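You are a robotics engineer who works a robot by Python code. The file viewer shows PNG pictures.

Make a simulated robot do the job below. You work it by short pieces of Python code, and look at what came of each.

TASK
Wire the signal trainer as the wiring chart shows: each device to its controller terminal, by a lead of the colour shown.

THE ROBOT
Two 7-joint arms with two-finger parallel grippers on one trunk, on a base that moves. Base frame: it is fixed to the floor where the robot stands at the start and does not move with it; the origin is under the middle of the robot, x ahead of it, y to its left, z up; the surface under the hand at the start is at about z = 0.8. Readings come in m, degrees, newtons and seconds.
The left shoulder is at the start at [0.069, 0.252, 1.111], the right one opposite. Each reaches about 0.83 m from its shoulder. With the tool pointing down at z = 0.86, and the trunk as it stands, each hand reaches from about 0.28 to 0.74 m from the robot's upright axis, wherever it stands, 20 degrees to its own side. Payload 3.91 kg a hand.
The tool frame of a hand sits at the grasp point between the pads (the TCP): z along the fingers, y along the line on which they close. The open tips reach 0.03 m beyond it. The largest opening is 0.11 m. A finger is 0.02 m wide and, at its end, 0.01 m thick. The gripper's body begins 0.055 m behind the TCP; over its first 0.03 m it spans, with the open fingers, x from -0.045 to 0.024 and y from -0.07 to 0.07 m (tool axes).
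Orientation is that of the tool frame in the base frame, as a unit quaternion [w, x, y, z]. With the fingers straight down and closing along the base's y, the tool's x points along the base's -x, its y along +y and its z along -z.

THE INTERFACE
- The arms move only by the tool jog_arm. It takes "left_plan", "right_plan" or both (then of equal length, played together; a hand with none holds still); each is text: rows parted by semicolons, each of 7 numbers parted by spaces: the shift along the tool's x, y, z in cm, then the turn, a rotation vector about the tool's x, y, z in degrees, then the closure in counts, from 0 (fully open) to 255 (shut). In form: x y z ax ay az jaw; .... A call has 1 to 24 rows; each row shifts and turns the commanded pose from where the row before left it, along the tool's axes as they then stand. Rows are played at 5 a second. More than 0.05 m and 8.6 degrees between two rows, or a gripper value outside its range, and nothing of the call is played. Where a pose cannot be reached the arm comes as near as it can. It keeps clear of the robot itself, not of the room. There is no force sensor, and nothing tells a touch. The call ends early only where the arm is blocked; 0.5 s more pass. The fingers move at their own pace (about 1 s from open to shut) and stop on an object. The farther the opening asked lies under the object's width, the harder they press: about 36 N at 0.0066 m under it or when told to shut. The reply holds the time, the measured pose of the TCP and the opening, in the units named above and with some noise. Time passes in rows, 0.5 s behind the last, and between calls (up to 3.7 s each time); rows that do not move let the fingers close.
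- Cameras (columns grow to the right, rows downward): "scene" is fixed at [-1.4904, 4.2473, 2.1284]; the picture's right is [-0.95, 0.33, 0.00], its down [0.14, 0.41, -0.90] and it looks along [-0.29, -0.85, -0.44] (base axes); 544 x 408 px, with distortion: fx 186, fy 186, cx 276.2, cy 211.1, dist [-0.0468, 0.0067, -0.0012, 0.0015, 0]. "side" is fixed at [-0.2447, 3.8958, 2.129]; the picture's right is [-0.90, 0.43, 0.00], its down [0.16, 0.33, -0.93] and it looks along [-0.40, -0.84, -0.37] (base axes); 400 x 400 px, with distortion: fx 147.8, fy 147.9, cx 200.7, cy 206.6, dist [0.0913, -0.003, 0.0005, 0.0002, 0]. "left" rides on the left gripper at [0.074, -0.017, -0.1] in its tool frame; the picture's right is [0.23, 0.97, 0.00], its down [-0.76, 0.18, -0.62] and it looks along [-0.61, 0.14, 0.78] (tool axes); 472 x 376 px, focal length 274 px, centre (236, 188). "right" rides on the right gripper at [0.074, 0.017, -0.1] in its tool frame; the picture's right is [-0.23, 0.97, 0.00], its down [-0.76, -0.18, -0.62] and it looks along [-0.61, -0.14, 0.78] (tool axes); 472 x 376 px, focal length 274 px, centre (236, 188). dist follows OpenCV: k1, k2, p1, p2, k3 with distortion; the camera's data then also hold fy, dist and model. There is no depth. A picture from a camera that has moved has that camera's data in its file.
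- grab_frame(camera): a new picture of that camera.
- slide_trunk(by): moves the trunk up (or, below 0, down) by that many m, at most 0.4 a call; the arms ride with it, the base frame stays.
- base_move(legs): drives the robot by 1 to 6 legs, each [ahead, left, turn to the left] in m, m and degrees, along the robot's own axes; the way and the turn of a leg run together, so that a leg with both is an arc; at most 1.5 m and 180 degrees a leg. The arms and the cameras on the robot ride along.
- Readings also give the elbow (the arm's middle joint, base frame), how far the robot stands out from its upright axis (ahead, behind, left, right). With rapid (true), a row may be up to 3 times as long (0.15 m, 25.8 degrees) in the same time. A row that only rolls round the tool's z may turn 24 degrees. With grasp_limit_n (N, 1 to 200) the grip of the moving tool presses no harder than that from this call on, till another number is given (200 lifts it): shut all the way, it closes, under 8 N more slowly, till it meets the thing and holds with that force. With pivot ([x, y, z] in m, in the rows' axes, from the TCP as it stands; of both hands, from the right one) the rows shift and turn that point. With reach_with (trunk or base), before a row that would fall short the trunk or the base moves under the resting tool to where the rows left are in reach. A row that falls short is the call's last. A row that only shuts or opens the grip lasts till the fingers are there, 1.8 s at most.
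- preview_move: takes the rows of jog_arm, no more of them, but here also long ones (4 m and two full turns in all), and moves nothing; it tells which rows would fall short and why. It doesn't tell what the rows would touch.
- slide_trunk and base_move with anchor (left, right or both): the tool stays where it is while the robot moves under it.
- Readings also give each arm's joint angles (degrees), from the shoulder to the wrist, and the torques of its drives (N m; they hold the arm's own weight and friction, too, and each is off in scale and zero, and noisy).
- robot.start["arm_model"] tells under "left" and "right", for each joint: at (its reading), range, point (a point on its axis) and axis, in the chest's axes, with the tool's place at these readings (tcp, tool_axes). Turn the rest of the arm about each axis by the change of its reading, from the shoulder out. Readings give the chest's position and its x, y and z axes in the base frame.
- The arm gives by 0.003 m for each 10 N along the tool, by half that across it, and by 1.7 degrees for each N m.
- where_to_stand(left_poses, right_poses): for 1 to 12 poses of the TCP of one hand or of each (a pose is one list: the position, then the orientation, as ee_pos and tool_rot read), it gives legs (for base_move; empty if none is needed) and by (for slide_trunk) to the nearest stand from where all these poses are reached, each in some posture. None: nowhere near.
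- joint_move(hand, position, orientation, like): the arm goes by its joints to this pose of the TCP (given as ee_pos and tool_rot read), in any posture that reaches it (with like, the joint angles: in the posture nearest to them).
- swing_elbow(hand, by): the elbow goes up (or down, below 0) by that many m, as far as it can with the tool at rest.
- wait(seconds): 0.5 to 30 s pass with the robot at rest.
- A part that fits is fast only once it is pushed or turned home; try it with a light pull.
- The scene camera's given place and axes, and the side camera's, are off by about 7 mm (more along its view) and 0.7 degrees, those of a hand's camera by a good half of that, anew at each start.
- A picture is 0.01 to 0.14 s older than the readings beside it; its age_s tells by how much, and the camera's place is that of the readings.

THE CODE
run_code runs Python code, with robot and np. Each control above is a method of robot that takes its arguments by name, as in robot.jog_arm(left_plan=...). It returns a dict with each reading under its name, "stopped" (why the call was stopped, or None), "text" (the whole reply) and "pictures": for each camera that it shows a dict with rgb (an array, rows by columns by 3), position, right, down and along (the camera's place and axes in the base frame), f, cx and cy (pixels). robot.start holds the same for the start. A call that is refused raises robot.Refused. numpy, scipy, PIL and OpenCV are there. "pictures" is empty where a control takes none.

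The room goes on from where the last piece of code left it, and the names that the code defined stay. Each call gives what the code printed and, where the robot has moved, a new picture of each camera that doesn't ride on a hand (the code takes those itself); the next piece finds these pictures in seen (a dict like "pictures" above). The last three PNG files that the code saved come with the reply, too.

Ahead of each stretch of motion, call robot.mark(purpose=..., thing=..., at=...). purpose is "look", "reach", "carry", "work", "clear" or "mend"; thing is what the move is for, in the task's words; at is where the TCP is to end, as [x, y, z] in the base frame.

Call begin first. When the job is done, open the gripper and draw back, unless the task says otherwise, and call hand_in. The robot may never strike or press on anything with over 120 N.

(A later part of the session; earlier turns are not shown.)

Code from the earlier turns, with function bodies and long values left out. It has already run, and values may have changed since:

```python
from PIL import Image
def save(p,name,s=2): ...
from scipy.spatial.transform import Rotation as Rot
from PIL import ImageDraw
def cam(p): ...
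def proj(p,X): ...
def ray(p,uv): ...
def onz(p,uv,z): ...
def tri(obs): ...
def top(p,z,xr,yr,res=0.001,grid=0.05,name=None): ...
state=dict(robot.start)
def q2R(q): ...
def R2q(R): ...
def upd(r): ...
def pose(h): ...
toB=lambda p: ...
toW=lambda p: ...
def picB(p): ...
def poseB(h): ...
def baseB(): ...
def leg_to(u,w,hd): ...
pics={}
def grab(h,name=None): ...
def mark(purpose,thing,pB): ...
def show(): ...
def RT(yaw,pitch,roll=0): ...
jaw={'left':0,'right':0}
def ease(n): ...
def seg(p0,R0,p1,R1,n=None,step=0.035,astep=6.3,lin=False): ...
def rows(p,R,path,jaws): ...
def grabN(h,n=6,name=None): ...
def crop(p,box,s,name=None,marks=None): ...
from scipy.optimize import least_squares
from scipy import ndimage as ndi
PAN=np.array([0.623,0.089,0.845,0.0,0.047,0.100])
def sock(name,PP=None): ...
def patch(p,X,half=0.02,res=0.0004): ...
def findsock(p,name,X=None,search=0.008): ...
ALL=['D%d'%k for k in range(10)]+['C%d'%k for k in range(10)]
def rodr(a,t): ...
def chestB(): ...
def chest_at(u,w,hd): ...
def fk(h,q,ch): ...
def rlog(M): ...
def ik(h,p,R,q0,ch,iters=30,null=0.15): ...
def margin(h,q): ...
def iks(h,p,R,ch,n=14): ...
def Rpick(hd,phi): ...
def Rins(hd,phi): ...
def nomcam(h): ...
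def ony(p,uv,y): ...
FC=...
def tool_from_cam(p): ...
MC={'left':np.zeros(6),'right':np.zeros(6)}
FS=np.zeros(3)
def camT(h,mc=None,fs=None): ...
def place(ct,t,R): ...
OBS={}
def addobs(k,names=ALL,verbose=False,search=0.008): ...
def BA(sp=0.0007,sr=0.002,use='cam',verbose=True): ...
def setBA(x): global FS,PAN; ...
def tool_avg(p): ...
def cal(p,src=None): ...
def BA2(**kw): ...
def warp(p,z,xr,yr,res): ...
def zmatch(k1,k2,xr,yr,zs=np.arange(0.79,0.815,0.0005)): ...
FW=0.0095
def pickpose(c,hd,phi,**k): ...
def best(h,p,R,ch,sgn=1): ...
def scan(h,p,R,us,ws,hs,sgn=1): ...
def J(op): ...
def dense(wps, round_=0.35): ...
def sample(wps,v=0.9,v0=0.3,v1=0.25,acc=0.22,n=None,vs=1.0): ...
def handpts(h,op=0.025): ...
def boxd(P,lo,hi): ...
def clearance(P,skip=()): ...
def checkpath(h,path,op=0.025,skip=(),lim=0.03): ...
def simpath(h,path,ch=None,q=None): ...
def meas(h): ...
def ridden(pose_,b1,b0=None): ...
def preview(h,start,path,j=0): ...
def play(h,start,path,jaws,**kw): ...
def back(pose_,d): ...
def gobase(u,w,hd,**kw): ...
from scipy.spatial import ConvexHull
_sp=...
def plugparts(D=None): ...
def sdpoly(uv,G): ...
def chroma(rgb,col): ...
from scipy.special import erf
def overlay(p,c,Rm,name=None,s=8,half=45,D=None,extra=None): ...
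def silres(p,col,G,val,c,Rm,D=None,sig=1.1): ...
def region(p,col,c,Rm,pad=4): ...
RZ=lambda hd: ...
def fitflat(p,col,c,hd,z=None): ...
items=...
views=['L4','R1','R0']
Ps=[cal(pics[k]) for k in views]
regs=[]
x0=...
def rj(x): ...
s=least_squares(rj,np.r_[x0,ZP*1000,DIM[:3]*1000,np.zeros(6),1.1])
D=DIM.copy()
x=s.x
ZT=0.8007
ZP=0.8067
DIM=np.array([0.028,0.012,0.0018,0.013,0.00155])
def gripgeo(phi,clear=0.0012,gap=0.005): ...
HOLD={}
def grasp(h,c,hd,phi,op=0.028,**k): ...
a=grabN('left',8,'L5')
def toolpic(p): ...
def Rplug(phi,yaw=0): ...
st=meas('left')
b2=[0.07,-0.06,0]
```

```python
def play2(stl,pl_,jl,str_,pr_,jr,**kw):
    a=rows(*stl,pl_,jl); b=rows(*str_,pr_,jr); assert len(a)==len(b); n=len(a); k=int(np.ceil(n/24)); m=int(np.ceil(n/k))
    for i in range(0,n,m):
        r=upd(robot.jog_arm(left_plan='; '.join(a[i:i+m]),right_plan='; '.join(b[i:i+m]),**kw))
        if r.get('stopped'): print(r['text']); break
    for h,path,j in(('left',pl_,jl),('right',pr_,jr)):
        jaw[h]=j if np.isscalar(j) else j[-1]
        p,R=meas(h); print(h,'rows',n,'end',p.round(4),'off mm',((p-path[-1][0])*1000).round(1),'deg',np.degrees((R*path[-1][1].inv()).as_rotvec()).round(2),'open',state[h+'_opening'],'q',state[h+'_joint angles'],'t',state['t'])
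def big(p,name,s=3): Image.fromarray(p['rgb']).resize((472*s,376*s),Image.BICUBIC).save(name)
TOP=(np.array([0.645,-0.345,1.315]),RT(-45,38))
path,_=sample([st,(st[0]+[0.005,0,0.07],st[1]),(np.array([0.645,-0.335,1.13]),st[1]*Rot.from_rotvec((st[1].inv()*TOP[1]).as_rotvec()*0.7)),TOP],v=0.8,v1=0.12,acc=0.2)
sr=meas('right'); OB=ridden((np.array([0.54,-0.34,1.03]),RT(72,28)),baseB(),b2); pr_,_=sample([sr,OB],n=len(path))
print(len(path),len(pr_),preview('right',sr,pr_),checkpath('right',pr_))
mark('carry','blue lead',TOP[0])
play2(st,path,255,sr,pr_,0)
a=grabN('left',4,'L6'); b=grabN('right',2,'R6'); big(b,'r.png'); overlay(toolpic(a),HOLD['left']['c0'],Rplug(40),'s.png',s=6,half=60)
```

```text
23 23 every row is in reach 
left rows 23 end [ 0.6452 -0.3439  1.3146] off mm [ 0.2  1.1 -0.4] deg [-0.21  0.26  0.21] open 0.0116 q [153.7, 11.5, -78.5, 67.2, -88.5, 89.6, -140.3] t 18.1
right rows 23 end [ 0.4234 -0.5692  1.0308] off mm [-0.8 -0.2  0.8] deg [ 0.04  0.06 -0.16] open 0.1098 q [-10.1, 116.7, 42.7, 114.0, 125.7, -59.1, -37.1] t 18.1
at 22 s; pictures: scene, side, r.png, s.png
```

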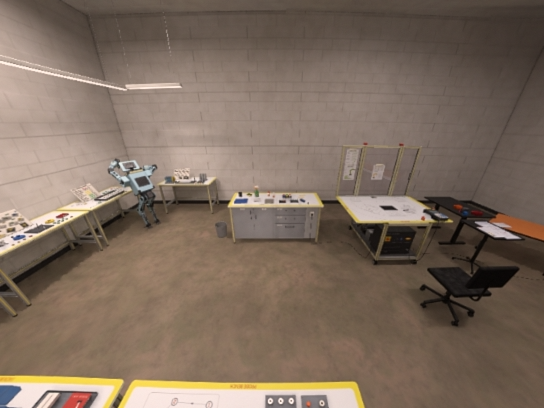

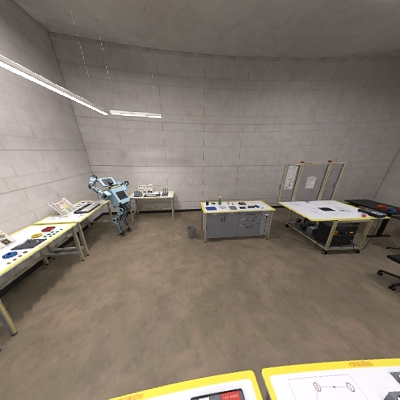

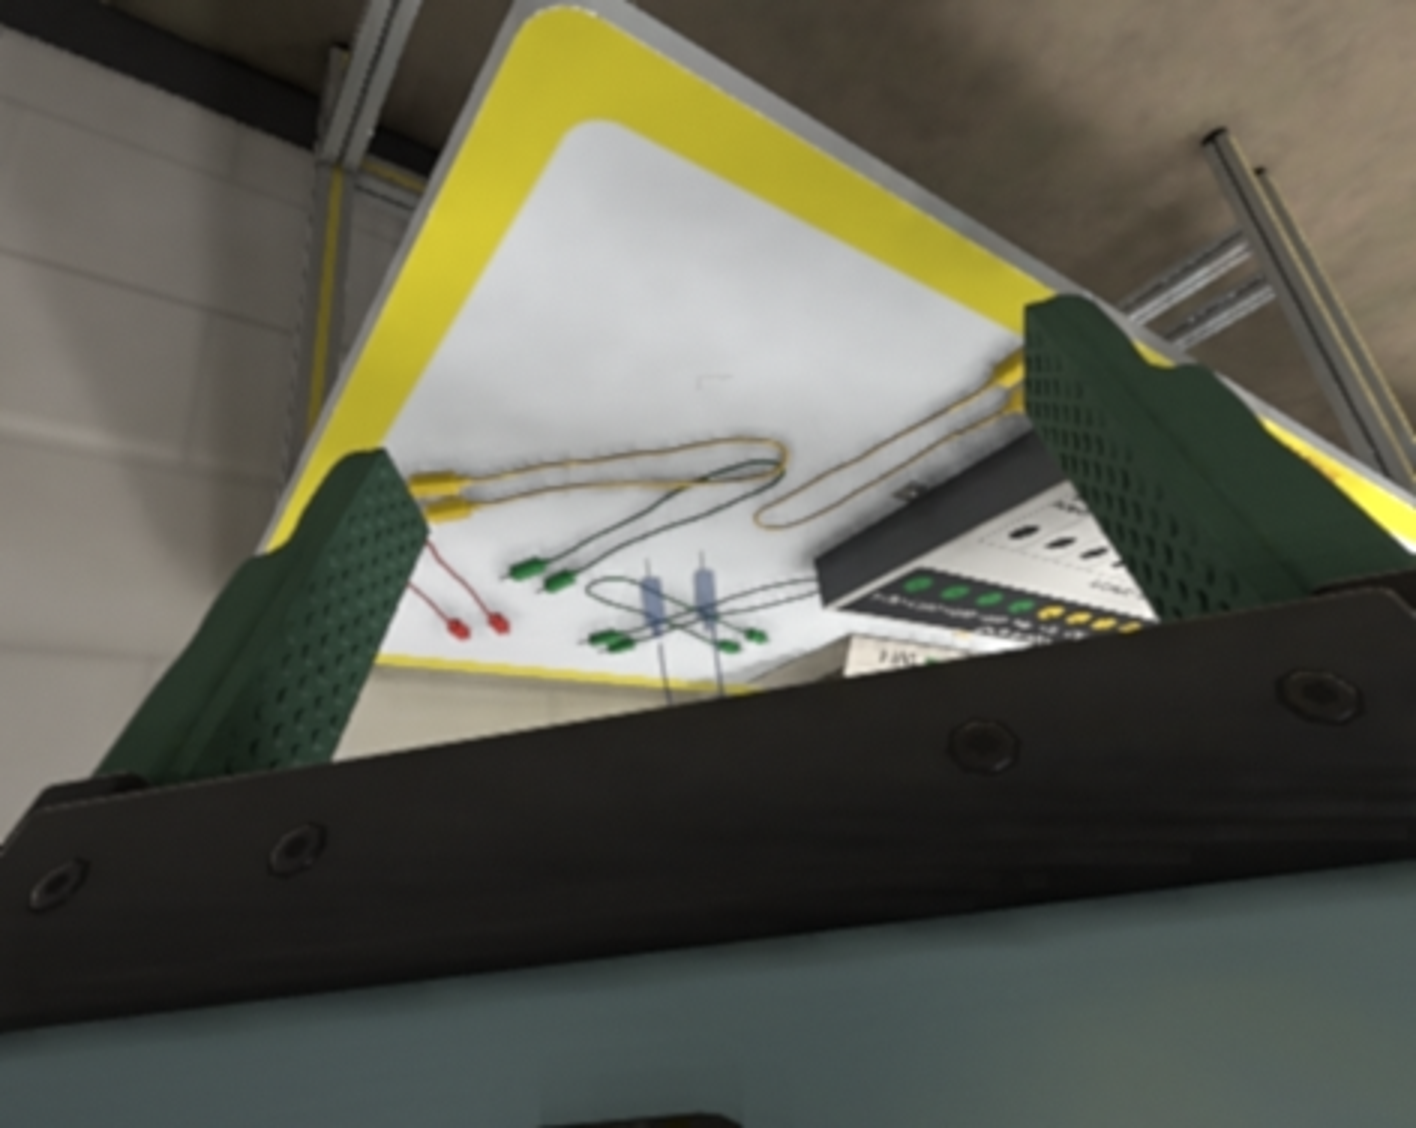

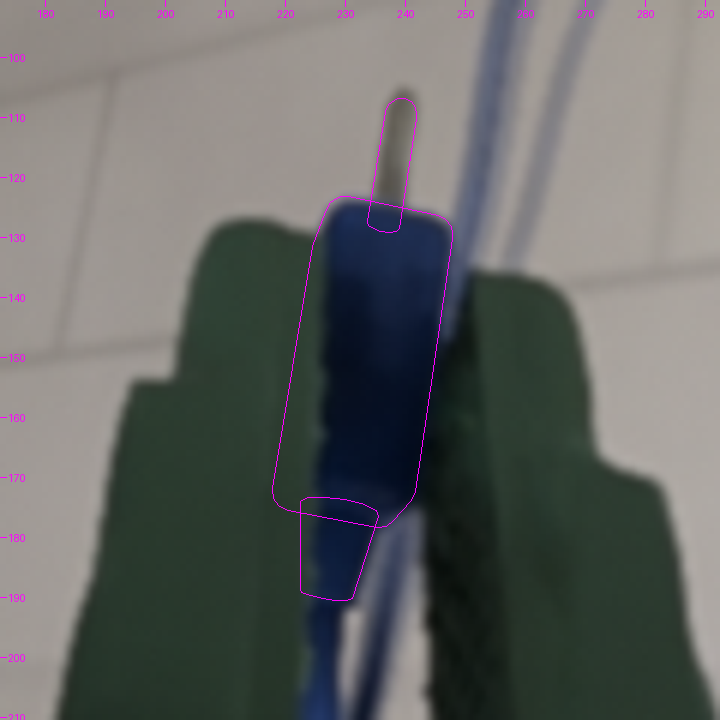

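```python
def bluetip(p):
    c=chroma(p['rgb'],'blue'); m=c>45; lab,n=ndi.label(m)
    if n==0: return None
    i=np.argmax(ndi.sum(m,lab,range(1,n+1)))+1; ys,xs=np.nonzero(lab==i); return xs.mean(),ys.min(),ys.max(),len(xs)
fr=[]
for i in range(8):
    p=grab('right'); fr.append(p); bt=bluetip(p); c,d=ray(cal(p),(bt[0],bt[1]-6)); s_=(np.array([0.665,-0.365])-c[:2])@d[:2]/(d[:2]@d[:2]); print(np.round(bt,1),(c+d*s_).round(3))
top(cal(fr[-1]),ZP,(0.76,1.12),(-0.4,0.05),res=0.0005,grid=0.02,name='r.png')
```

```text
[231.6 193.  206.   54. ] [ 0.675 -0.378  0.894]
[228.4 185.  202.   79. ] [ 0.677 -0.381  0.879]
[224.3 192.  207.   71. ] [ 0.682 -0.388  0.891]
[234.2 189.  205.   59. ] [ 0.672 -0.374  0.887]
[225.1 188.  204.   71. ] [ 0.681 -0.386  0.884]
[229.8 190.  205.   61. ] [ 0.676 -0.38   0.888]
[228.5 188.  204.   71. ] [ 0.677 -0.382  0.884]
[227.5 189.  205.   73. ] [ 0.679 -0.383  0.886]
at 30 s; pictures: r.png
```

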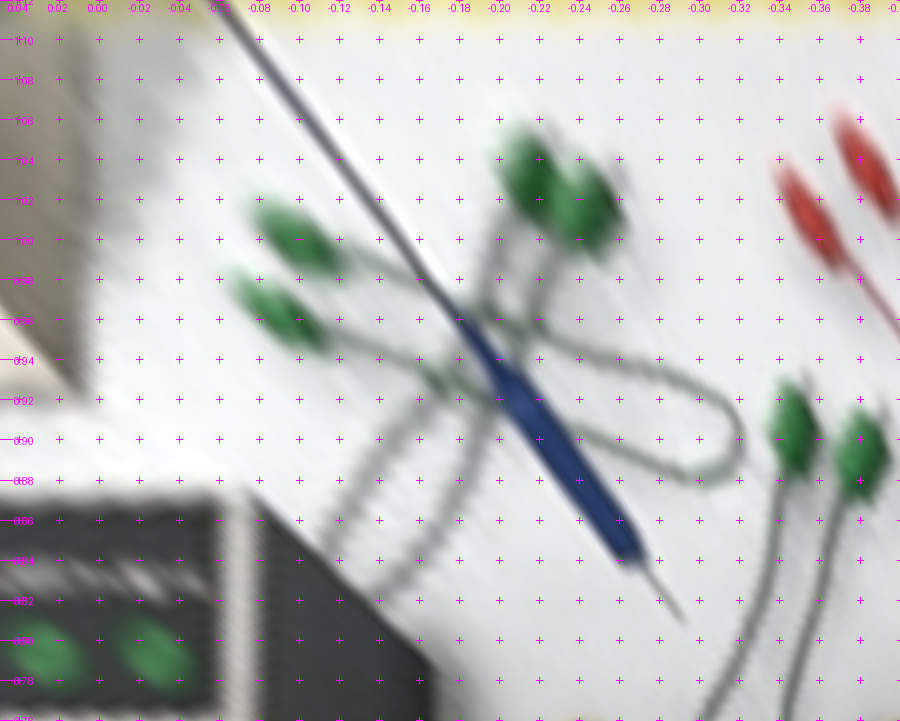

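```python
DIM[3]=0.014
def tipT(h): H=HOLD[h]; return H['c0']+H['a']*(DIM[0]/2+DIM[3])
def inspose(h,s,hd,up,X=None):
    R=Rins(hd,HOLD[h]['phi']); X=sock(s) if X is None else X
    return X+np.array([0,0,up])-R.apply(tipT(h)),R
HOLD['left']['c0'][1]=0.0
HV=inspose('left','C1',0,0.012)
mark('carry','blue lead to 0 V',HV[0])
gobase(*b2)
st=meas('left'); print(st[0])
path,_=sample([st,(np.array([0.655,0.14,1.165]),RT(-10,40)),(HV[0]+[-0.005,-0.005,0.09],HV[1]),HV],v=0.75,v1=0.12,acc=0.18)
print(len(path),checkpath('left',path,0.012),simpath('left',path)[1]); pv=preview('left',st,path,255); print(pv)
for i in range(3):
    p=grab('right'); bt=bluetip(p); c,d=ray(cal(p),(bt[0],bt[1]-6)); s_=(np.array([0.69,-0.06])-c[:2])@d[:2]/(d[:2]@d[:2]); print(np.round(bt,1),(c+d*s_).round(3))
big(p,'r.png',2)
```

```text
base [ 0.066 -0.059  0.2  ] stands [0.607, 0.299, 0.363, 0.619] t 32.5
[ 0.6459 -0.0422  1.3147]
18  err 0.000 margin 17 jump 6 elbowz 1.09 q [114, 56, -94, 101, -127, 57, -123]
every row is in reach
[230.6 178.  200.  152. ] [ 0.687 -0.059  0.863]
[201.1 186.  204.  114. ] [ 0.73  -0.088  0.875]
[258.8 205.  219.   83. ] [ 0.649 -0.043  0.921]
at 35 s; pictures: scene, side, r.png
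```

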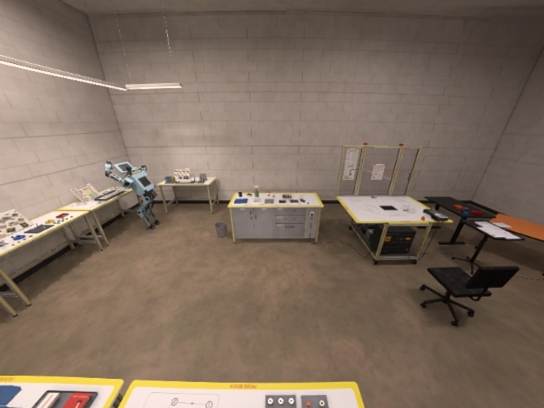

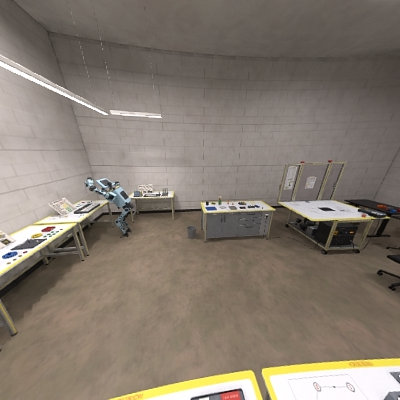

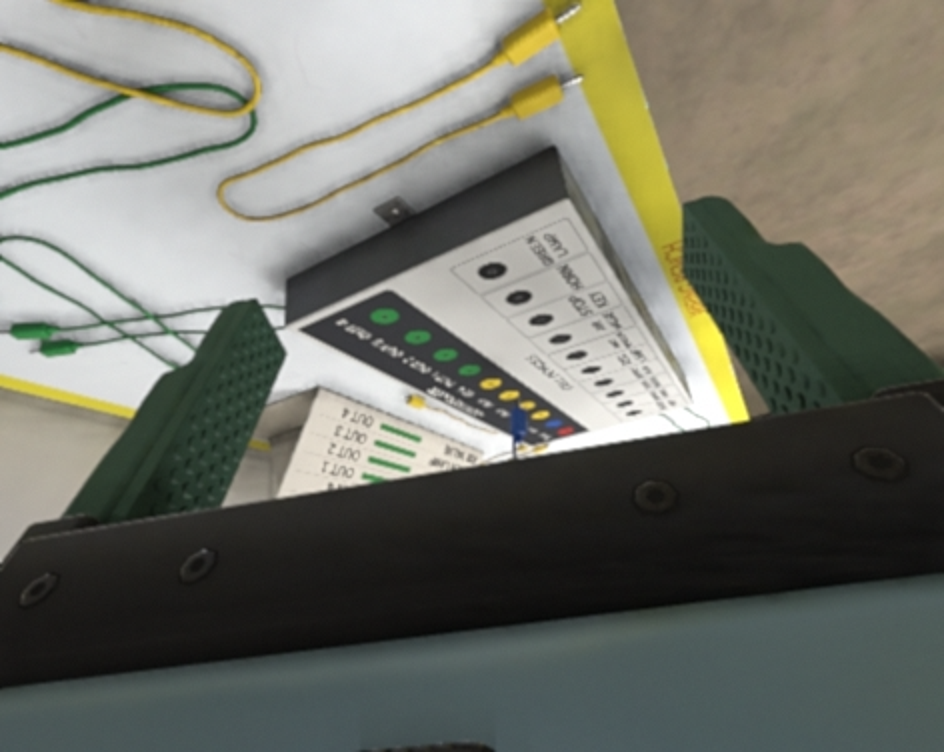

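```python
for i in range(5):
    p=grab('right'); bt=bluetip(p); c,d=ray(cal(p),(bt[0],bt[1]-6)); s_=(np.array([0.69,-0.06])-c[:2])@d[:2]/(d[:2]@d[:2]); print(np.round(bt,1),(c+d*s_).round(3))
play('left',st,path,255)
a=grabN('left',8,'L7'); b=grabN('right',4,'R7'); big(b,'r.png'); big(a,'l.png')
overlay(toolpic(a),HOLD['left']['c0'],Rplug(40),'s.png',s=7,half=70,extra=[proj(cal(a),sock('C1'))])
```

```text
[234.8 194.  208.   71. ] [ 0.684 -0.057  0.894]
[239.5 187.  207.   88. ] [ 0.675 -0.053  0.883]
[204.6 185.  204.  121. ] [ 0.725 -0.084  0.873]
[250.9 196.  211.   67. ] [ 0.659 -0.047  0.903]
[211.6 182.  200.  116. ] [ 0.716 -0.076  0.868]
left rows 18 end [0.7033 0.2571 0.9086] off mm [0.6 0.5 0.7] deg [ 0.09 -0.2   0.04] open 0.0116 q [117.4, 56.1, -98.0, 101.3, -126.5, 55.4, -121.6] t 46.0
at 46 s; pictures: scene, side, r.png, l.png, s.png
```

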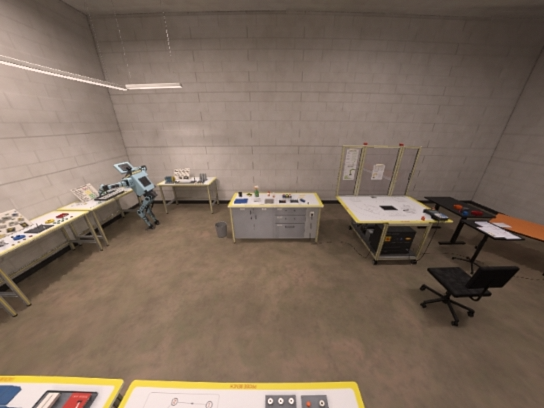

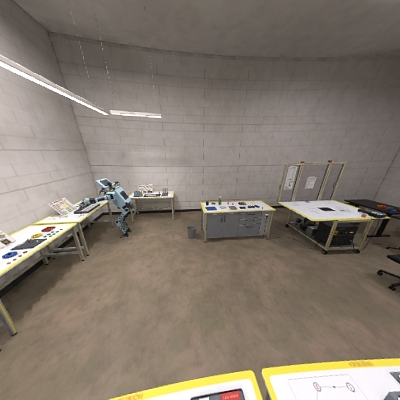

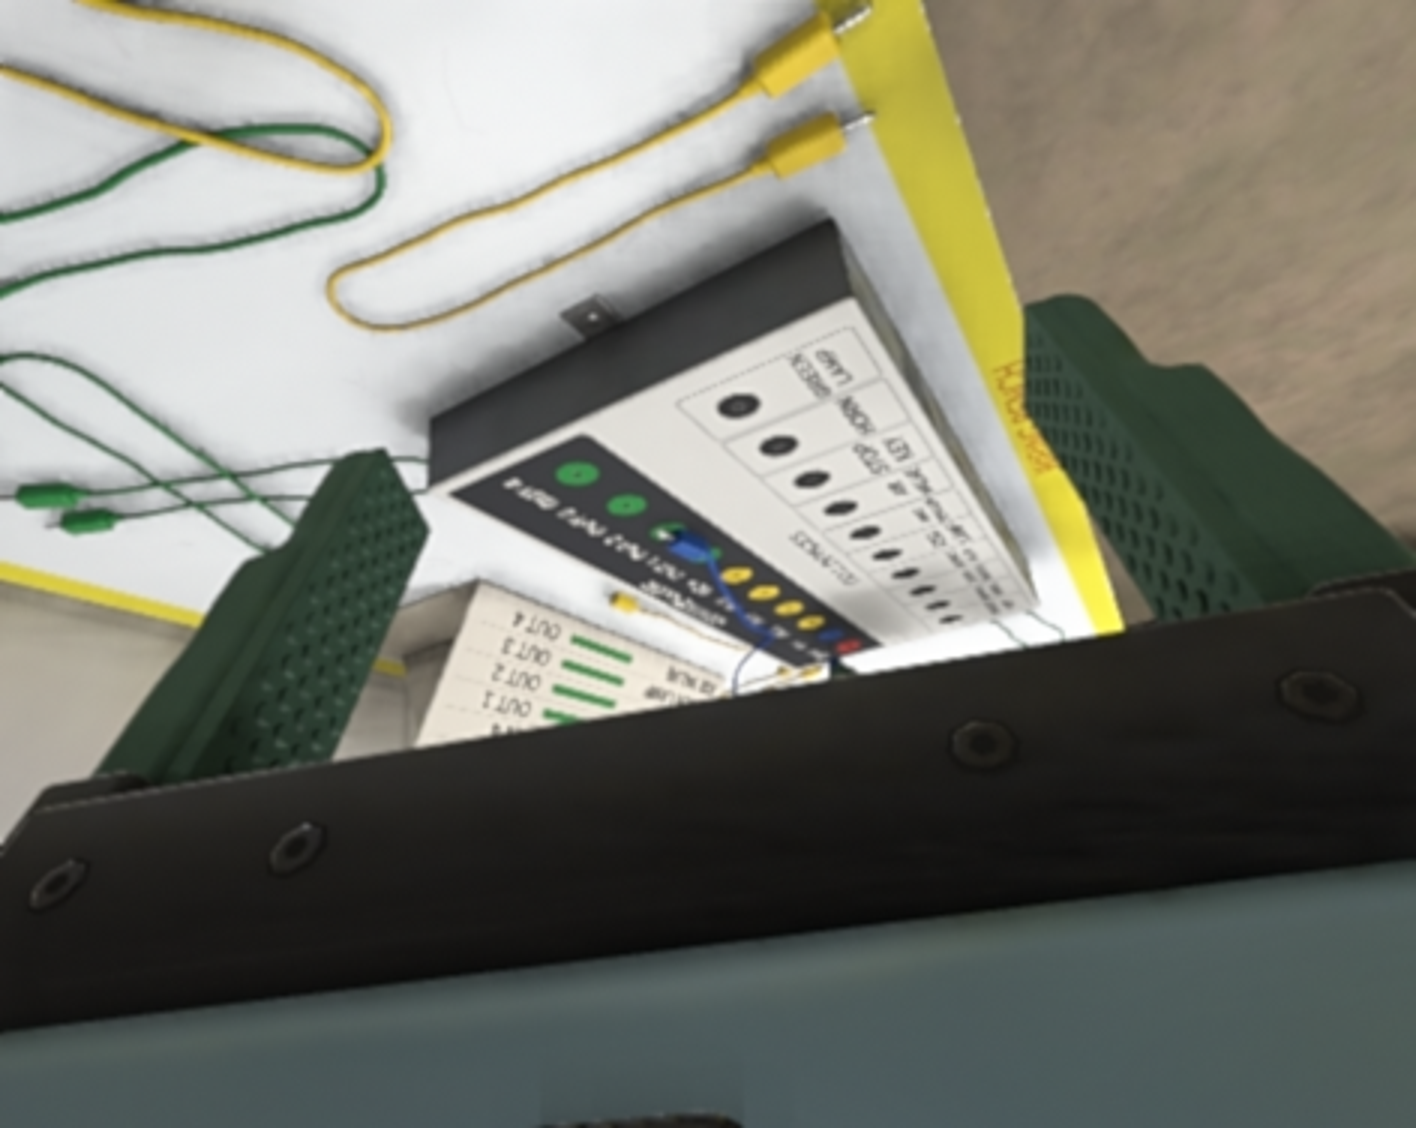

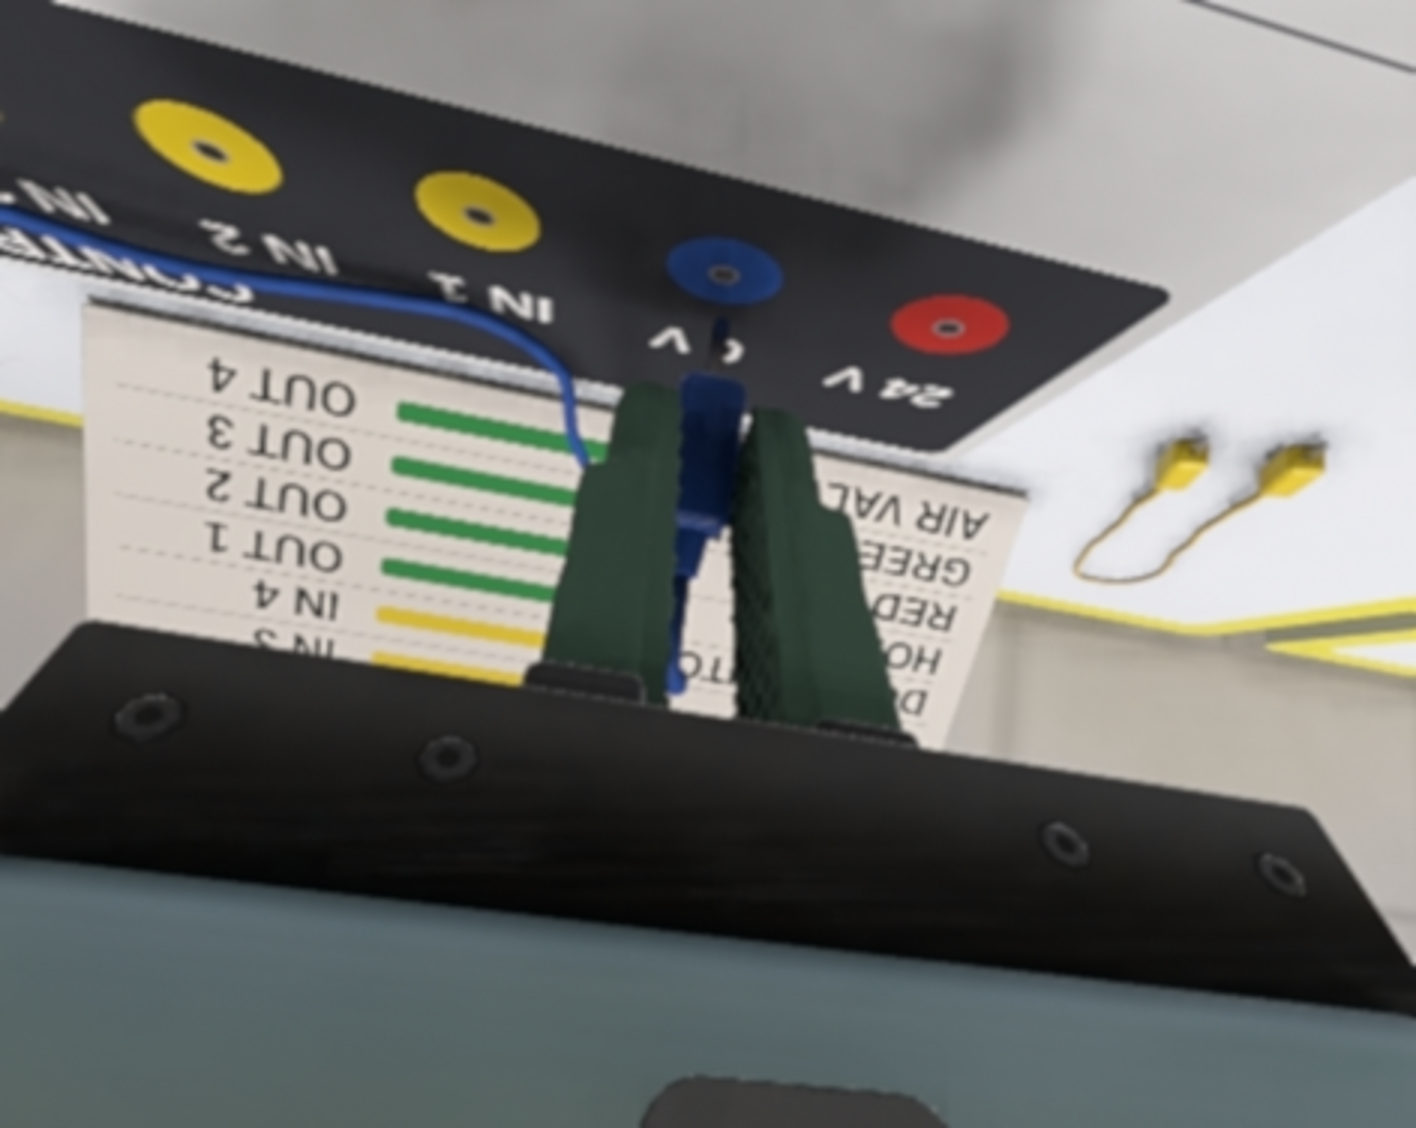

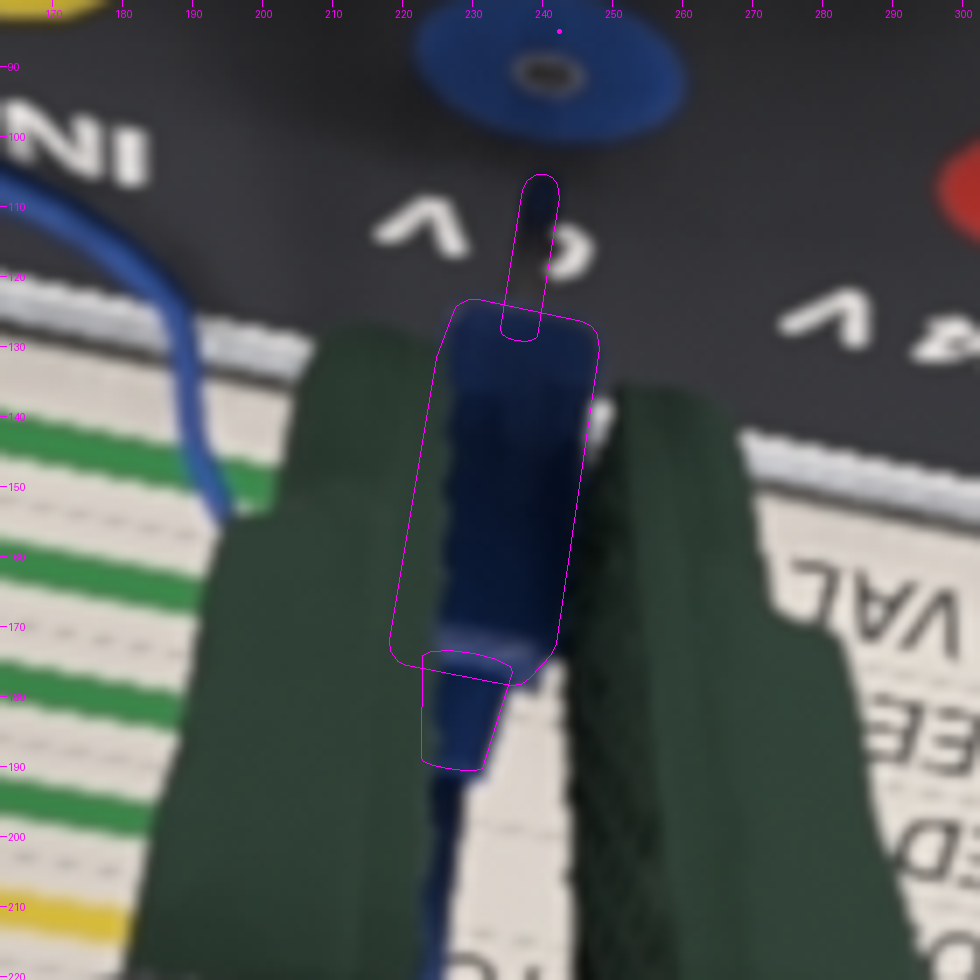

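```python
PAN[2]=0.849
print(list(addobs('L7',search=0.012,verbose=True)),list(addobs('R7',search=0.012,verbose=True)),list(addobs('R6',search=0.012,verbose=True)))
x=BA2(sp=0.0005,sr=0.0012); setBA(x)
for k in OBS: addobs(k)
x=BA2(sp=0.0005,sr=0.0012); setBA(x)
top(cal(pics['R7']),PAN[2]+0.006,(0.6,0.85),(-0.2,0.3),res=0.0005,grid=0.02,name='r.png')
```

```text
C0 [ 1.21 -0.07] 48 11.5
   C1 [ 1.15 -0.18] 48 11.44
   C2 [ 0.95 -0.35] 46 11.43
   C3 [ 0.72 -0.02] 48 11.46
   D0 [-0.31 -6.16] 44 10.23
   D1 [-0.62 -5.43] 41 10.05
   D2 [-0.72 -4.21] 41 10.02
   D3 [-0.3  -4.04] 41 10.09
   D4 [-0.79 -3.2 ] 48 9.84
   D5 [-0.85 -2.93] 45 9.88
   D6 [-0.76 -1.86] 47 9.86
   D7 [-0.66 -1.42] 48 9.91
   D8 [-0.76 -0.77] 46 10.08
   D9 [-0.7  -0.31] 44 10.24
   C8 [-1.58 -0.72] 48 11.63
   C9 [-1.5  -0.26] 48 11.5
   D7 [ 0.49 -1.08] 44 9.96
   D8 [ 0.15 -0.2 ] 42 9.97
   D9 [0.2  0.04] 39 9.97
['C0', 'C1', 'C2', 'C3'] ['D0', 'D1', 'D2', 'D3', 'D4', 'D5', 'D6', 'D7', 'D8', 'D9', 'C8', 'C9'] ['D7', 'D8', 'D9']
cost 26.51981720857726
L [ 1.6323 -0.5081 -2.2328 -2.7967 -2.1562 -2.487 ] +- [0.4435 0.2855 0.7212 1.1603 1.7598 1.1426]
R [-4.3309  0.2847  1.6117 -4.9939 -0.83    3.8269] +- [0.4437 0.2466 0.6777 1.2418 1.4335 1.1841]
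PAN [622.8097  91.559  849.5654  -4.6268  47.0025 100.0043] +- [0.5089 0.3517 0.5641 1.0416 0.0505 0.1526]
finger [ 9.5206 29.6862 55.7089] [-0.0009 -0.0963 -0.0658]
left [ 0.2 -0.4  0.1  0.3 -0.2 -0.1 -0.1  0.5]
right [-0.1  0.1  0.2  0.3  0.1  0.4 -0.2 -1.4]
L0 15 rms 0.03 [-0.1 -0.1 -0.1  0.   0.5 -0.5]
L1 16 rms 0.03 [ 0.1  0.2  0.4  0.6 -0.6  0.4]
R0 5 rms 0.05 [ 0.7 -0.1  0.3  0.3 -0.9 -1.2]
R1 2 rms 0.05 [-0.6  0.4 -0.1  0.3  0.9  0.8]
R2 2 rms 0.06 [ 0.4  0.2  0.3  0.7 -0.7 -0.5]
L7 4 rms 0.11 [-0.4 -0.4 -0.6 -1.2  0.2 -0.1]
R7 12 rms 0.05 [-0.1  0.   0.2  0.3 -0.   0. ]
R6 3 rms 0.08 [-0.  -0.1 -0.3 -1.   0.4  0.2]
cost 26.332485434807968
L [ 1.6343 -0.5103 -2.229  -2.7971 -2.1902 -2.4954] +- [0.4436 0.2855 0.7213 1.1592 1.7594 1.1425]
R [-4.3285  0.2866  1.6176 -4.9733 -0.8596  3.8415] +- [0.4438 0.2466 0.6778 1.2419 1.4336 1.1844]
PAN [622.8087  91.5577 849.5749  -4.6291  47.0029 100.0072] +- [0.5088 0.3515 0.5635 1.0414 0.0505 0.1526]
finger [ 9.521  29.6886 55.7101] [-0.0009 -0.0998 -0.0636]
left [ 0.2 -0.4  0.1  0.3 -0.2 -0.1 -0.1  0.5]
right [-0.1  0.1  0.2  0.3  0.1  0.4 -0.2 -1.4]
L0 15 rms 0.03 [-0.1 -0.1 -0.1  0.   0.5 -0.5]
L1 16 rms 0.03 [ 0.1  0.2  0.4  0.6 -0.6  0.4]
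R0 5 rms 0.05 [ 0.7 -0.1  0.3  0.3 -0.9 -1.2]
R1 2 rms 0.05 [-0.6  0.4 -0.1  0.3  0.9  0.8]
R2 2 rms 0.07 [ 0.4  0.2  0.3  0.7 -0.7 -0.5]
L7 4 rms 0.10 [-0.4 -0.4 -0.6 -1.2  0.2 -0.1]
R7 12 rms 0.05 [-0.   0.   0.2  0.3 -0.   0. ]
R6 3 rms 0.07 [-0.  -0.1 -0.3 -1.   0.4  0.2]
at 46 s; pictures: r.png
```

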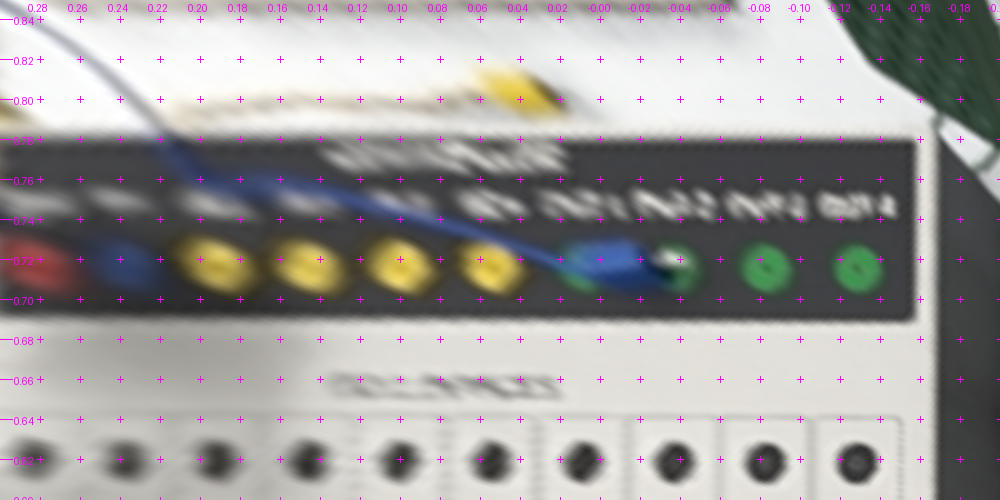

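```python
FC2={'left':[((-1,1),0.0116,(225.2,129.3)),((1,1),0.0116,(251.2,134.8))],'right':[]}
PTS={}  # name: list of (picture, uv) on the bench plane
def BA(sp=0.0005,sr=0.0012,verbose=True,last=99):
    ks=[k for k in OBS if OBS[k]]; ks+= [k for v in PTS.values() for k,_ in v if k not in ks]; ks=list(dict.fromkeys(ks)); T={k:tool_avg(pics[k]) for k in ks}; nk=len(ks); pn=list(PTS)
    def res(x,parts=False):
        mc={'left':x[:6],'right':x[6:12]}; PP=x[12:18]; fw,fz,fy=x[18:21]; fs=x[21:24]; r=[];rs={}
        ct={h:camT(h,mc[h],fs) for h in mc}
        for h in mc:
            r+=[mc[h][:3]/0.003,mc[h][3:]/0.006]
            e=np.concatenate([proj(ct[h],np.array([sx*fw,sy*fy,fz]))-uv for (sy,sx),uv in FC[h].items()]+[proj(ct[h],np.array([sx*fw,sy*(fy-0.055+op/2),fz]))-uv for (sy,sx),op,uv in FC2[h]]); r.append(e/0.5); rs[h]=e
        r.append([(fz-0.03)/0.0005,(fy-0.055)/0.001,fs[0]/0.001,fs[1]/0.1,fs[2]/0.1,(PP[4]-0.047)/1e-5,(PP[5]-0.1)/1e-5]); cams={}
        for i,k in enumerate(ks):
            d=x[24+6*i:30+6*i]; t,R=T[k]; p=place(ct[pics[k]['hand']],t+d[:3],Rot.from_rotvec(d[3:])*R); cams[k]=p; r+=[d[:3]/sp,d[3:]/sr]
            if OBS.get(k):
                e=(proj(p,np.array([sock(s,PP) for s in OBS[k]]))-np.array(list(OBS[k].values()))).ravel(); rs[k]=e; r.append(e/0.12)
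        o=24+6*nk
        for j,n in enumerate(pn):
            e=np.concatenate([proj(cams[k],np.r_[x[o+1+2*j:o+3+2*j],x[o]])-uv for k,uv in PTS[n]]); rs[n]=e; r.append(e/0.4)
        r.append([(x[o]-0.8)/0.02])
        return rs if parts else np.concatenate(r)
    x0=np.r_[MC['left'],MC['right'],PAN,0.0095,0.03,0.055,FS,np.zeros(6*nk),ZT,np.ravel([onz(cal(pics[PTS[n][0][0]]),PTS[n][0][1],ZT)[:2] for n in pn])]
    s=least_squares(res,x0,x_scale=0.001,loss='soft_l1',f_scale=2.5); x=s.x; sd=np.sqrt(np.diag(np.linalg.inv(s.jac.T@s.jac)))
    for i,k in enumerate(ks): d=x[24+6*i:30+6*i]; pics[k]['ba']=(T[k][0]+d[:3],Rot.from_rotvec(d[3:])*T[k][1])
    if verbose:
        print('cost',s.cost); print('L',x[:6]*1000,'+-',sd[:6]*1000);print('R',x[6:12]*1000,'+-',sd[6:12]*1000);print('PAN',x[12:18]*1000,'+-',sd[12:18]*1000);print('finger',x[18:21]*1000,x[21:24],'bench',x[24+6*nk],sd[24+6*nk])
        rs=res(x,True)
        for h in['left','right']+pn: print(h,rs[h].round(1))
        for i,k in enumerate(ks[-last:]): print(k,len(OBS.get(k,[])),'rms %.2f'%np.sqrt((rs.get(k,np.zeros(1))**2).mean()),(x[24+6*ks.index(k):30+6*ks.index(k)]*1000).round(1))
    return x
x=BA(); setBA(x)
def calb(k): return cal(pics[k],pics[k].get('ba'))
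def zmatch(k1,k2,xr,yr,zs=np.arange(0.795,0.815,0.00025),res=0.0007):
    a,b=calb(k1),calb(k2); sc_=[]
    for z in zs:
        A=warp(a,z,xr,yr,res);B=warp(b,z,xr,yr,res)
        A=ndi.gaussian_filter(A,(1.5,1.5,0))-ndi.gaussian_filter(A,(7,7,0));B=ndi.gaussian_filter(B,(1.5,1.5,0))-ndi.gaussian_filter(B,(7,7,0))
        A-=A.mean(-1,keepdims=True);B-=B.mean(-1,keepdims=True)
        sc_.append((A*B).sum()/np.sqrt((A*A).sum()*(B*B).sum()))
    i=np.argmax(sc_); return round(zs[i],4),round(float(sc_[i]),2)
print('Y1 cable R7-R1',zmatch('R7','R1',(0.58,0.66),(-0.26,-0.195)),'R7-R0',zmatch('R7','R0',(0.58,0.66),(-0.26,-0.19)))
print('Y1 plugs',zmatch('R7','R1',(0.52,0.565),(-0.26,-0.19)),zmatch('R7','L4',(0.52,0.565),(-0.26,-0.19)),zmatch('R1','L4',(0.52,0.565),(-0.26,-0.19)))
print('Ba',zmatch('R1','L4',(0.6,0.632),(-0.345,-0.305)),zmatch('R0','L4',(0.6,0.632),(-0.345,-0.305)))
print('border',zmatch('R1','L4',(0.5,0.53),(-0.36,-0.27)),zmatch('R0','L4',(0.5,0.53),(-0.36,-0.27)),zmatch('R6','L4',(0.5,0.53),(-0.36,-0.27)))
p=calb('R7')
for t_,b_ in(((852,297),(832,218)),((429,490),(431,418))):
    X=onz(p,np.array(t_)/3-1/3,PAN[2]); c,d=ray(p,np.array(b_)/3-1/3); s_=(X[:2]-c[:2])@d[:2]/(d[:2]@d[:2]); print(X,c+d*s_)
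for k in('L4','L5'): print(k,tool_avg(pics[k])[0],pics[k]['tool'][0],tool_from_cam(pics[k])[0])
```

```text
cost 24.915331314864503
L [ 2.363  -0.6907 -3.2506 -2.8877 -1.9516 -3.1546] +- [0.3424 0.2392 0.5894 1.039  1.3614 1.1178]
R [-3.5733  0.4806  0.7479 -4.9442 -1.2851  3.3963] +- [0.3357 0.2433 0.5632 1.068  1.1246 1.1246]
PAN [622.0853  91.3832 850.027   -3.9462  47.0008  99.9999] +- [0.4372 0.2892 0.5039 0.9953 0.0096 0.01  ]
finger [ 9.6454 30.1062 56.2812] [-0.     -0.0238  0.0037] bench 0.8 0.02
left [ 0.1 -0.6  0.   0.2 -0.2 -0.1 -0.1  0.5  0.3  0.2 -0.1  0.2]
right [-0.3  0.   0.1  0.3  0.2  0.4 -0.2 -1.3]
L0 15 rms 0.03 [-0.2 -0.1 -0.2  0.2  0.7 -0.5]
L1 16 rms 0.03 [ 0.   0.1  0.3  0.5 -0.6  0.5]
R0 5 rms 0.04 [ 0.8 -0.2  0.2  0.1 -0.7 -1.2]
R1 2 rms 0.04 [-0.6  0.2 -0.3 -0.1  1.   0.6]
R2 2 rms 0.06 [ 0.5  0.1  0.2  0.6 -0.9 -0.8]
L7 4 rms 0.10 [-0.1 -0.3 -0.3 -1.2  0.1 -0.2]
R7 12 rms 0.05 [-0.2  0.3  0.4  0.4  0.1  0.6]
R6 3 rms 0.07 [-0.1 -0.1 -0.2 -0.8  0.3  0.4]
Y1 cable R7-R1 (np.float64(0.803), 0.92) R7-R0 (np.float64(0.803), 0.93)
Y1 plugs (np.float64(0.8085), 0.83) (np.float64(0.809), 0.64) (np.float64(0.8035), 0.82)
Ba (np.float64(0.8097), 0.91) (np.float64(0.809), 0.88)
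border (np.float64(0.8002), 1.0) (np.float64(0.7997), 1.0) (np.float64(0.7997), 0.98)
[ 0.5466 -0.159   0.85  ] [ 0.547  -0.1591  0.8049]
[ 0.7919 -0.159   0.85  ] [ 0.7919 -0.1589  0.8033]
L4 [ 0.6599 -0.2681  0.8722] [ 0.6594 -0.2687  0.8716] [ 0.6604 -0.2674  0.8729]
L5 [ 0.633  -0.3018  0.8292] [ 0.6331 -0.3025  0.8288] [ 0.6328 -0.3011  0.8297]
at 46 s; pictures: none, as the robot has not moved
```

```python
ZT=0.8003; ZP=ZT+0.006
def an(phi): f=np.radians(phi); return np.array([np.sin(f),0,np.cos(f)]),np.array([np.cos(f),0,-np.sin(f)])
def fitpin(p,c0,phi,verbose=True):
    # slide the plug along its axis and sideways (height over the bench known) to match the pin's outline
    q=toolpic(p); a,n=an(phi); Rm=Rplug(phi); pin=plugparts()[3]; box=plugparts()[0]; g=p['rgb'].astype(float).mean(-1); best=None
    def setup(c):
        uv=proj(q,c+pin@Rm.T); lo=np.floor(uv.min(0)-4).astype(int); hi=np.ceil(uv.max(0)+4).astype(int)
        G=np.stack(np.meshgrid(np.arange(lo[0],hi[0]+1),np.arange(lo[1],hi[1]+1)),-1).reshape(-1,2).astype(float)
        tip=proj(q,c+a*0.028); G=G[(sdpoly(uv,G)<3.5)&(np.linalg.norm(G-tip,axis=1)<9)]; return G,g[G[:,1].astype(int),G[:,0].astype(int)]
    def rr(x,G,val):
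        c=c0+a*x[0]/1000+np.array([0,x[1]/1000,0]); m=0.5-0.5*erf(sdpoly(proj(q,c+pin@Rm.T),G)/1.0/1.414)
        d=G-G.mean(0); A=np.stack([m,np.ones_like(m),d[:,0]*(1-m),d[:,1]*(1-m)],1); k=np.linalg.lstsq(A,val,rcond=None)[0]; return (val-A@k)/(val.std()+1)
    x=np.zeros(2)
    for it in range(3):
        G,val=setup(c0+a*x[0]/1000+np.array([0,x[1]/1000,0])); s=least_squares(rr,x,args=(G,val),diff_step=None); x=s.x
    c=c0+a*x[0]/1000+np.array([0,x[1]/1000,0])
    if verbose: print('pin fit: shift',x.round(2),'rms %.2f'%np.sqrt((s.fun**2).mean()),'a %.2f n %.2f y %.2f'%(c@a*1000,c@n*1000,c[1]*1000))
    return c
a_,n_=an(40); c0=a_*0.0215+n_*(-0.0227)
c5=fitpin(pics['L5'],c0,40); c6=fitpin(pics['L6'],c0,40)
HOLD['left']['c0']=(c5+c6)/2
Image.fromarray(np.hstack([np.array(overlay(toolpic(pics[k]),HOLD['left']['c0'],Rplug(40),s=7,half=50)) for k in('L5','L7')])).save('s.png')
def locate(k,sp=0.0006,sr=0.0012,names=ALL,search=0.007,verbose=True):
    # tool pose from the readings and the sockets in the picture
    addobs(k,names,search=search); o=OBS[k]; t,R=tool_avg(pics[k]); ct=camT(pics[k]['hand'])
    if not o: print('no sockets seen'); return t,R
    X=np.array([sock(s) for s in o]); UV=np.array(list(o.values()))
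    f=lambda d:np.r_[(proj(place(ct,t+d[:3],Rot.from_rotvec(d[3:])*R),X)-UV).ravel()/0.15,d[:3]/sp,d[3:]/sr]
    s=least_squares(f,np.zeros(6),x_scale=0.001,loss='soft_l1',f_scale=2.5); d=s.x; pics[k]['ba']=(t+d[:3],Rot.from_rotvec(d[3:])*R)
    if verbose: print(k,list(o),'corr',(d*1000).round(2),'px',(s.fun[:-6]*0.15).round(2))
    return pics[k]['ba']
t,R=locate('L7'); print('tip - hole mm',(t+R.apply(tipT('left'))-sock('C1'))*1000,'axis',R.apply(HOLD['left']['a']))
```

```text
pin fit: shift [0.75 0.27] rms 0.23 a 22.25 n -22.70 y 0.27
pin fit: shift [ 0.95 -0.16] rms 0.17 a 22.45 n -22.70 y -0.16
L7 ['C0', 'C1', 'C2', 'C3'] corr [-0.15 -0.34 -0.32 -1.02  0.06 -0.08] px [-0.05 -0.02 -0.03 -0.1   0.23  0.05 -0.13  0.04]
tip - hole mm [3.3151 1.374  7.9468] axis [ 0.0033  0.0005 -1.    ]
at 46 s; pictures: s.png
```

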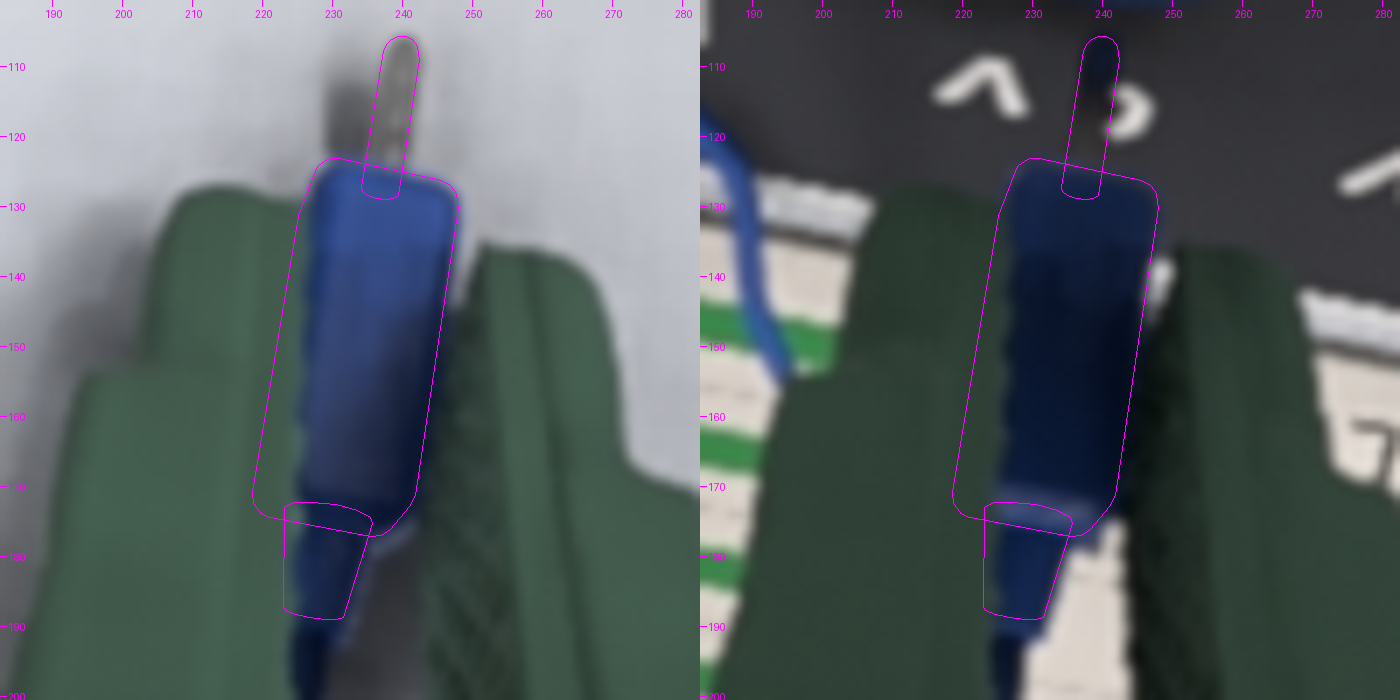

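```python
def hov(h,s,up,R,off=(0,0)): return sock(s)+np.array([off[0],off[1],up])-R.apply(tipT(h)),R
mark('work','blue lead into 0 V',hov('left','C1',-0.014,R)[0])
path=[hov('left','C1',u,R) for u in(0.005,0.003,0.001,-0.001,-0.003)]
play('left',(t,R),path,255)
a=grabN('left',8,'L8'); t,R=locate('L8'); print('tip - hole mm',(t+R.apply(tipT('left'))-sock('C1'))*1000,'axis',R.apply(HOLD['left']['a']))
def gam(p,g=0.6):
    q=dict(p); q['rgb']=np.clip(255*(p['rgb']/255.)**g,0,255).astype(np.uint8); return q
def look(k,s,name='s.png',half=42):
    p=gam(pics[k]); h=p['hand']; H=HOLD[h]; q=toolpic(p); uv=proj(q,H['c0']+H['a']*0.012)
    A=crop(p,(uv[0]-half,uv[1]-half,uv[0]+half,uv[1]+half),7); B=crop(p,(uv[0]-half,uv[1]-half,uv[0]+half,uv[1]+half),7,marks=[proj(calb(k),sock(s))]); d=ImageDraw.Draw(B); x0,y0=int(round(uv[0]-half)),int(round(uv[1]-half))
    for i in(0,3):
        w=proj(q,H['c0']+plugparts()[i]@Rplug(H['phi']).T); v=(w[ConvexHull(w).vertices]-[x0,y0]+0.5)*7; d.line([tuple(z) for z in np.vstack([v,v[:1]])],fill=(255,0,255))
    Image.fromarray(np.hstack([np.array(A),np.array(B)])).save(name)
look('L8','C1')
```

```text
left rows 5 end [0.7    0.2546 0.8995] off mm [ 0.2 -0.8  2.2] deg [ 0.01 -0.38 -0.04] open 0.0116 q [116.1, 56.1, -98.1, 101.9, -128.6, 54.9, -120.0] t 47.2
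L8 ['C0', 'C1', 'C2', 'C3'] corr [-0.13 -0.03 -0.6  -0.47  0.08 -0.18] px [-0.02 -0.03 -0.07 -0.05  0.22  0.06 -0.1  -0.  ]
tip - hole mm [ 0.3567 -0.8577 -1.284 ] axis [ 0.0099  0.0002 -1.    ]
at 47 s; pictures: scene, side, s.png
```

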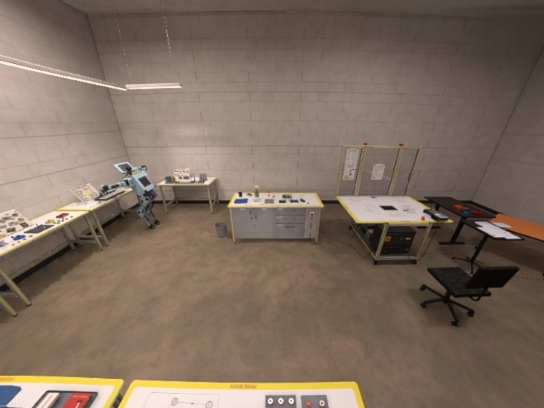

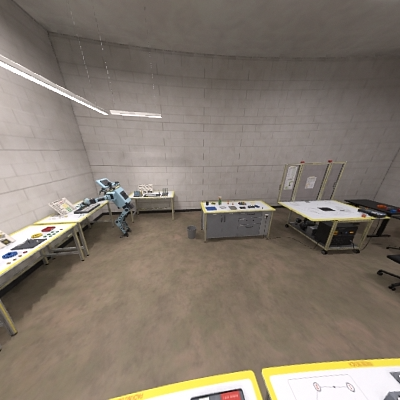

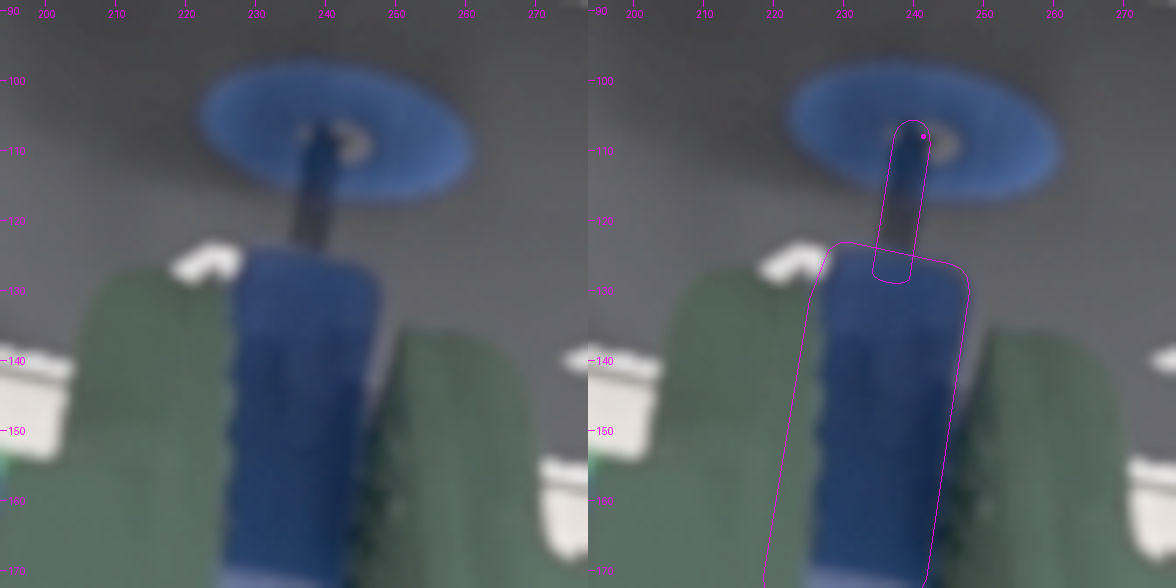

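```python
def nudge(h,ds,j=255):
    p,R=meas(h); path=[(p+np.array(d)/1000,R) for d in ds]; return play(h,(p,R),path,j)
def chk(h,k,s,n=6,name='s.png'):
    grabN(h,n,k); t,R=locate(k,verbose=False); e=(t+R.apply(tipT(h))-sock(s))*1000; print(k,list(OBS[k]),'tip - hole mm',e.round(2),'axis',R.apply(HOLD[h]['a']).round(4)); 
    if name: look(k,s,name)
    return t,R,e
nudge('left',[(0.3,0.3,1.2),(1.6,0.9,1.0),(1.7,0.9,0),(1.7,0.9,-2)])
t,R,e=chk('left','L9','C1')
```

```text
left rows 4 end [0.7006 0.2557 0.8957] off mm [-1.2  0.2 -1.7] deg [-0.06  0.19 -0.04] open 0.0116 q [115.9, 56.0, -98.1, 101.5, -128.4, 54.7, -120.3] t 48.2
L9 ['C0', 'C1', 'C2', 'C3'] tip - hole mm [ 1.21  0.08 -3.39] axis [ 0.0069  0.     -1.    ]
at 48 s; pictures: scene, side, s.png
```

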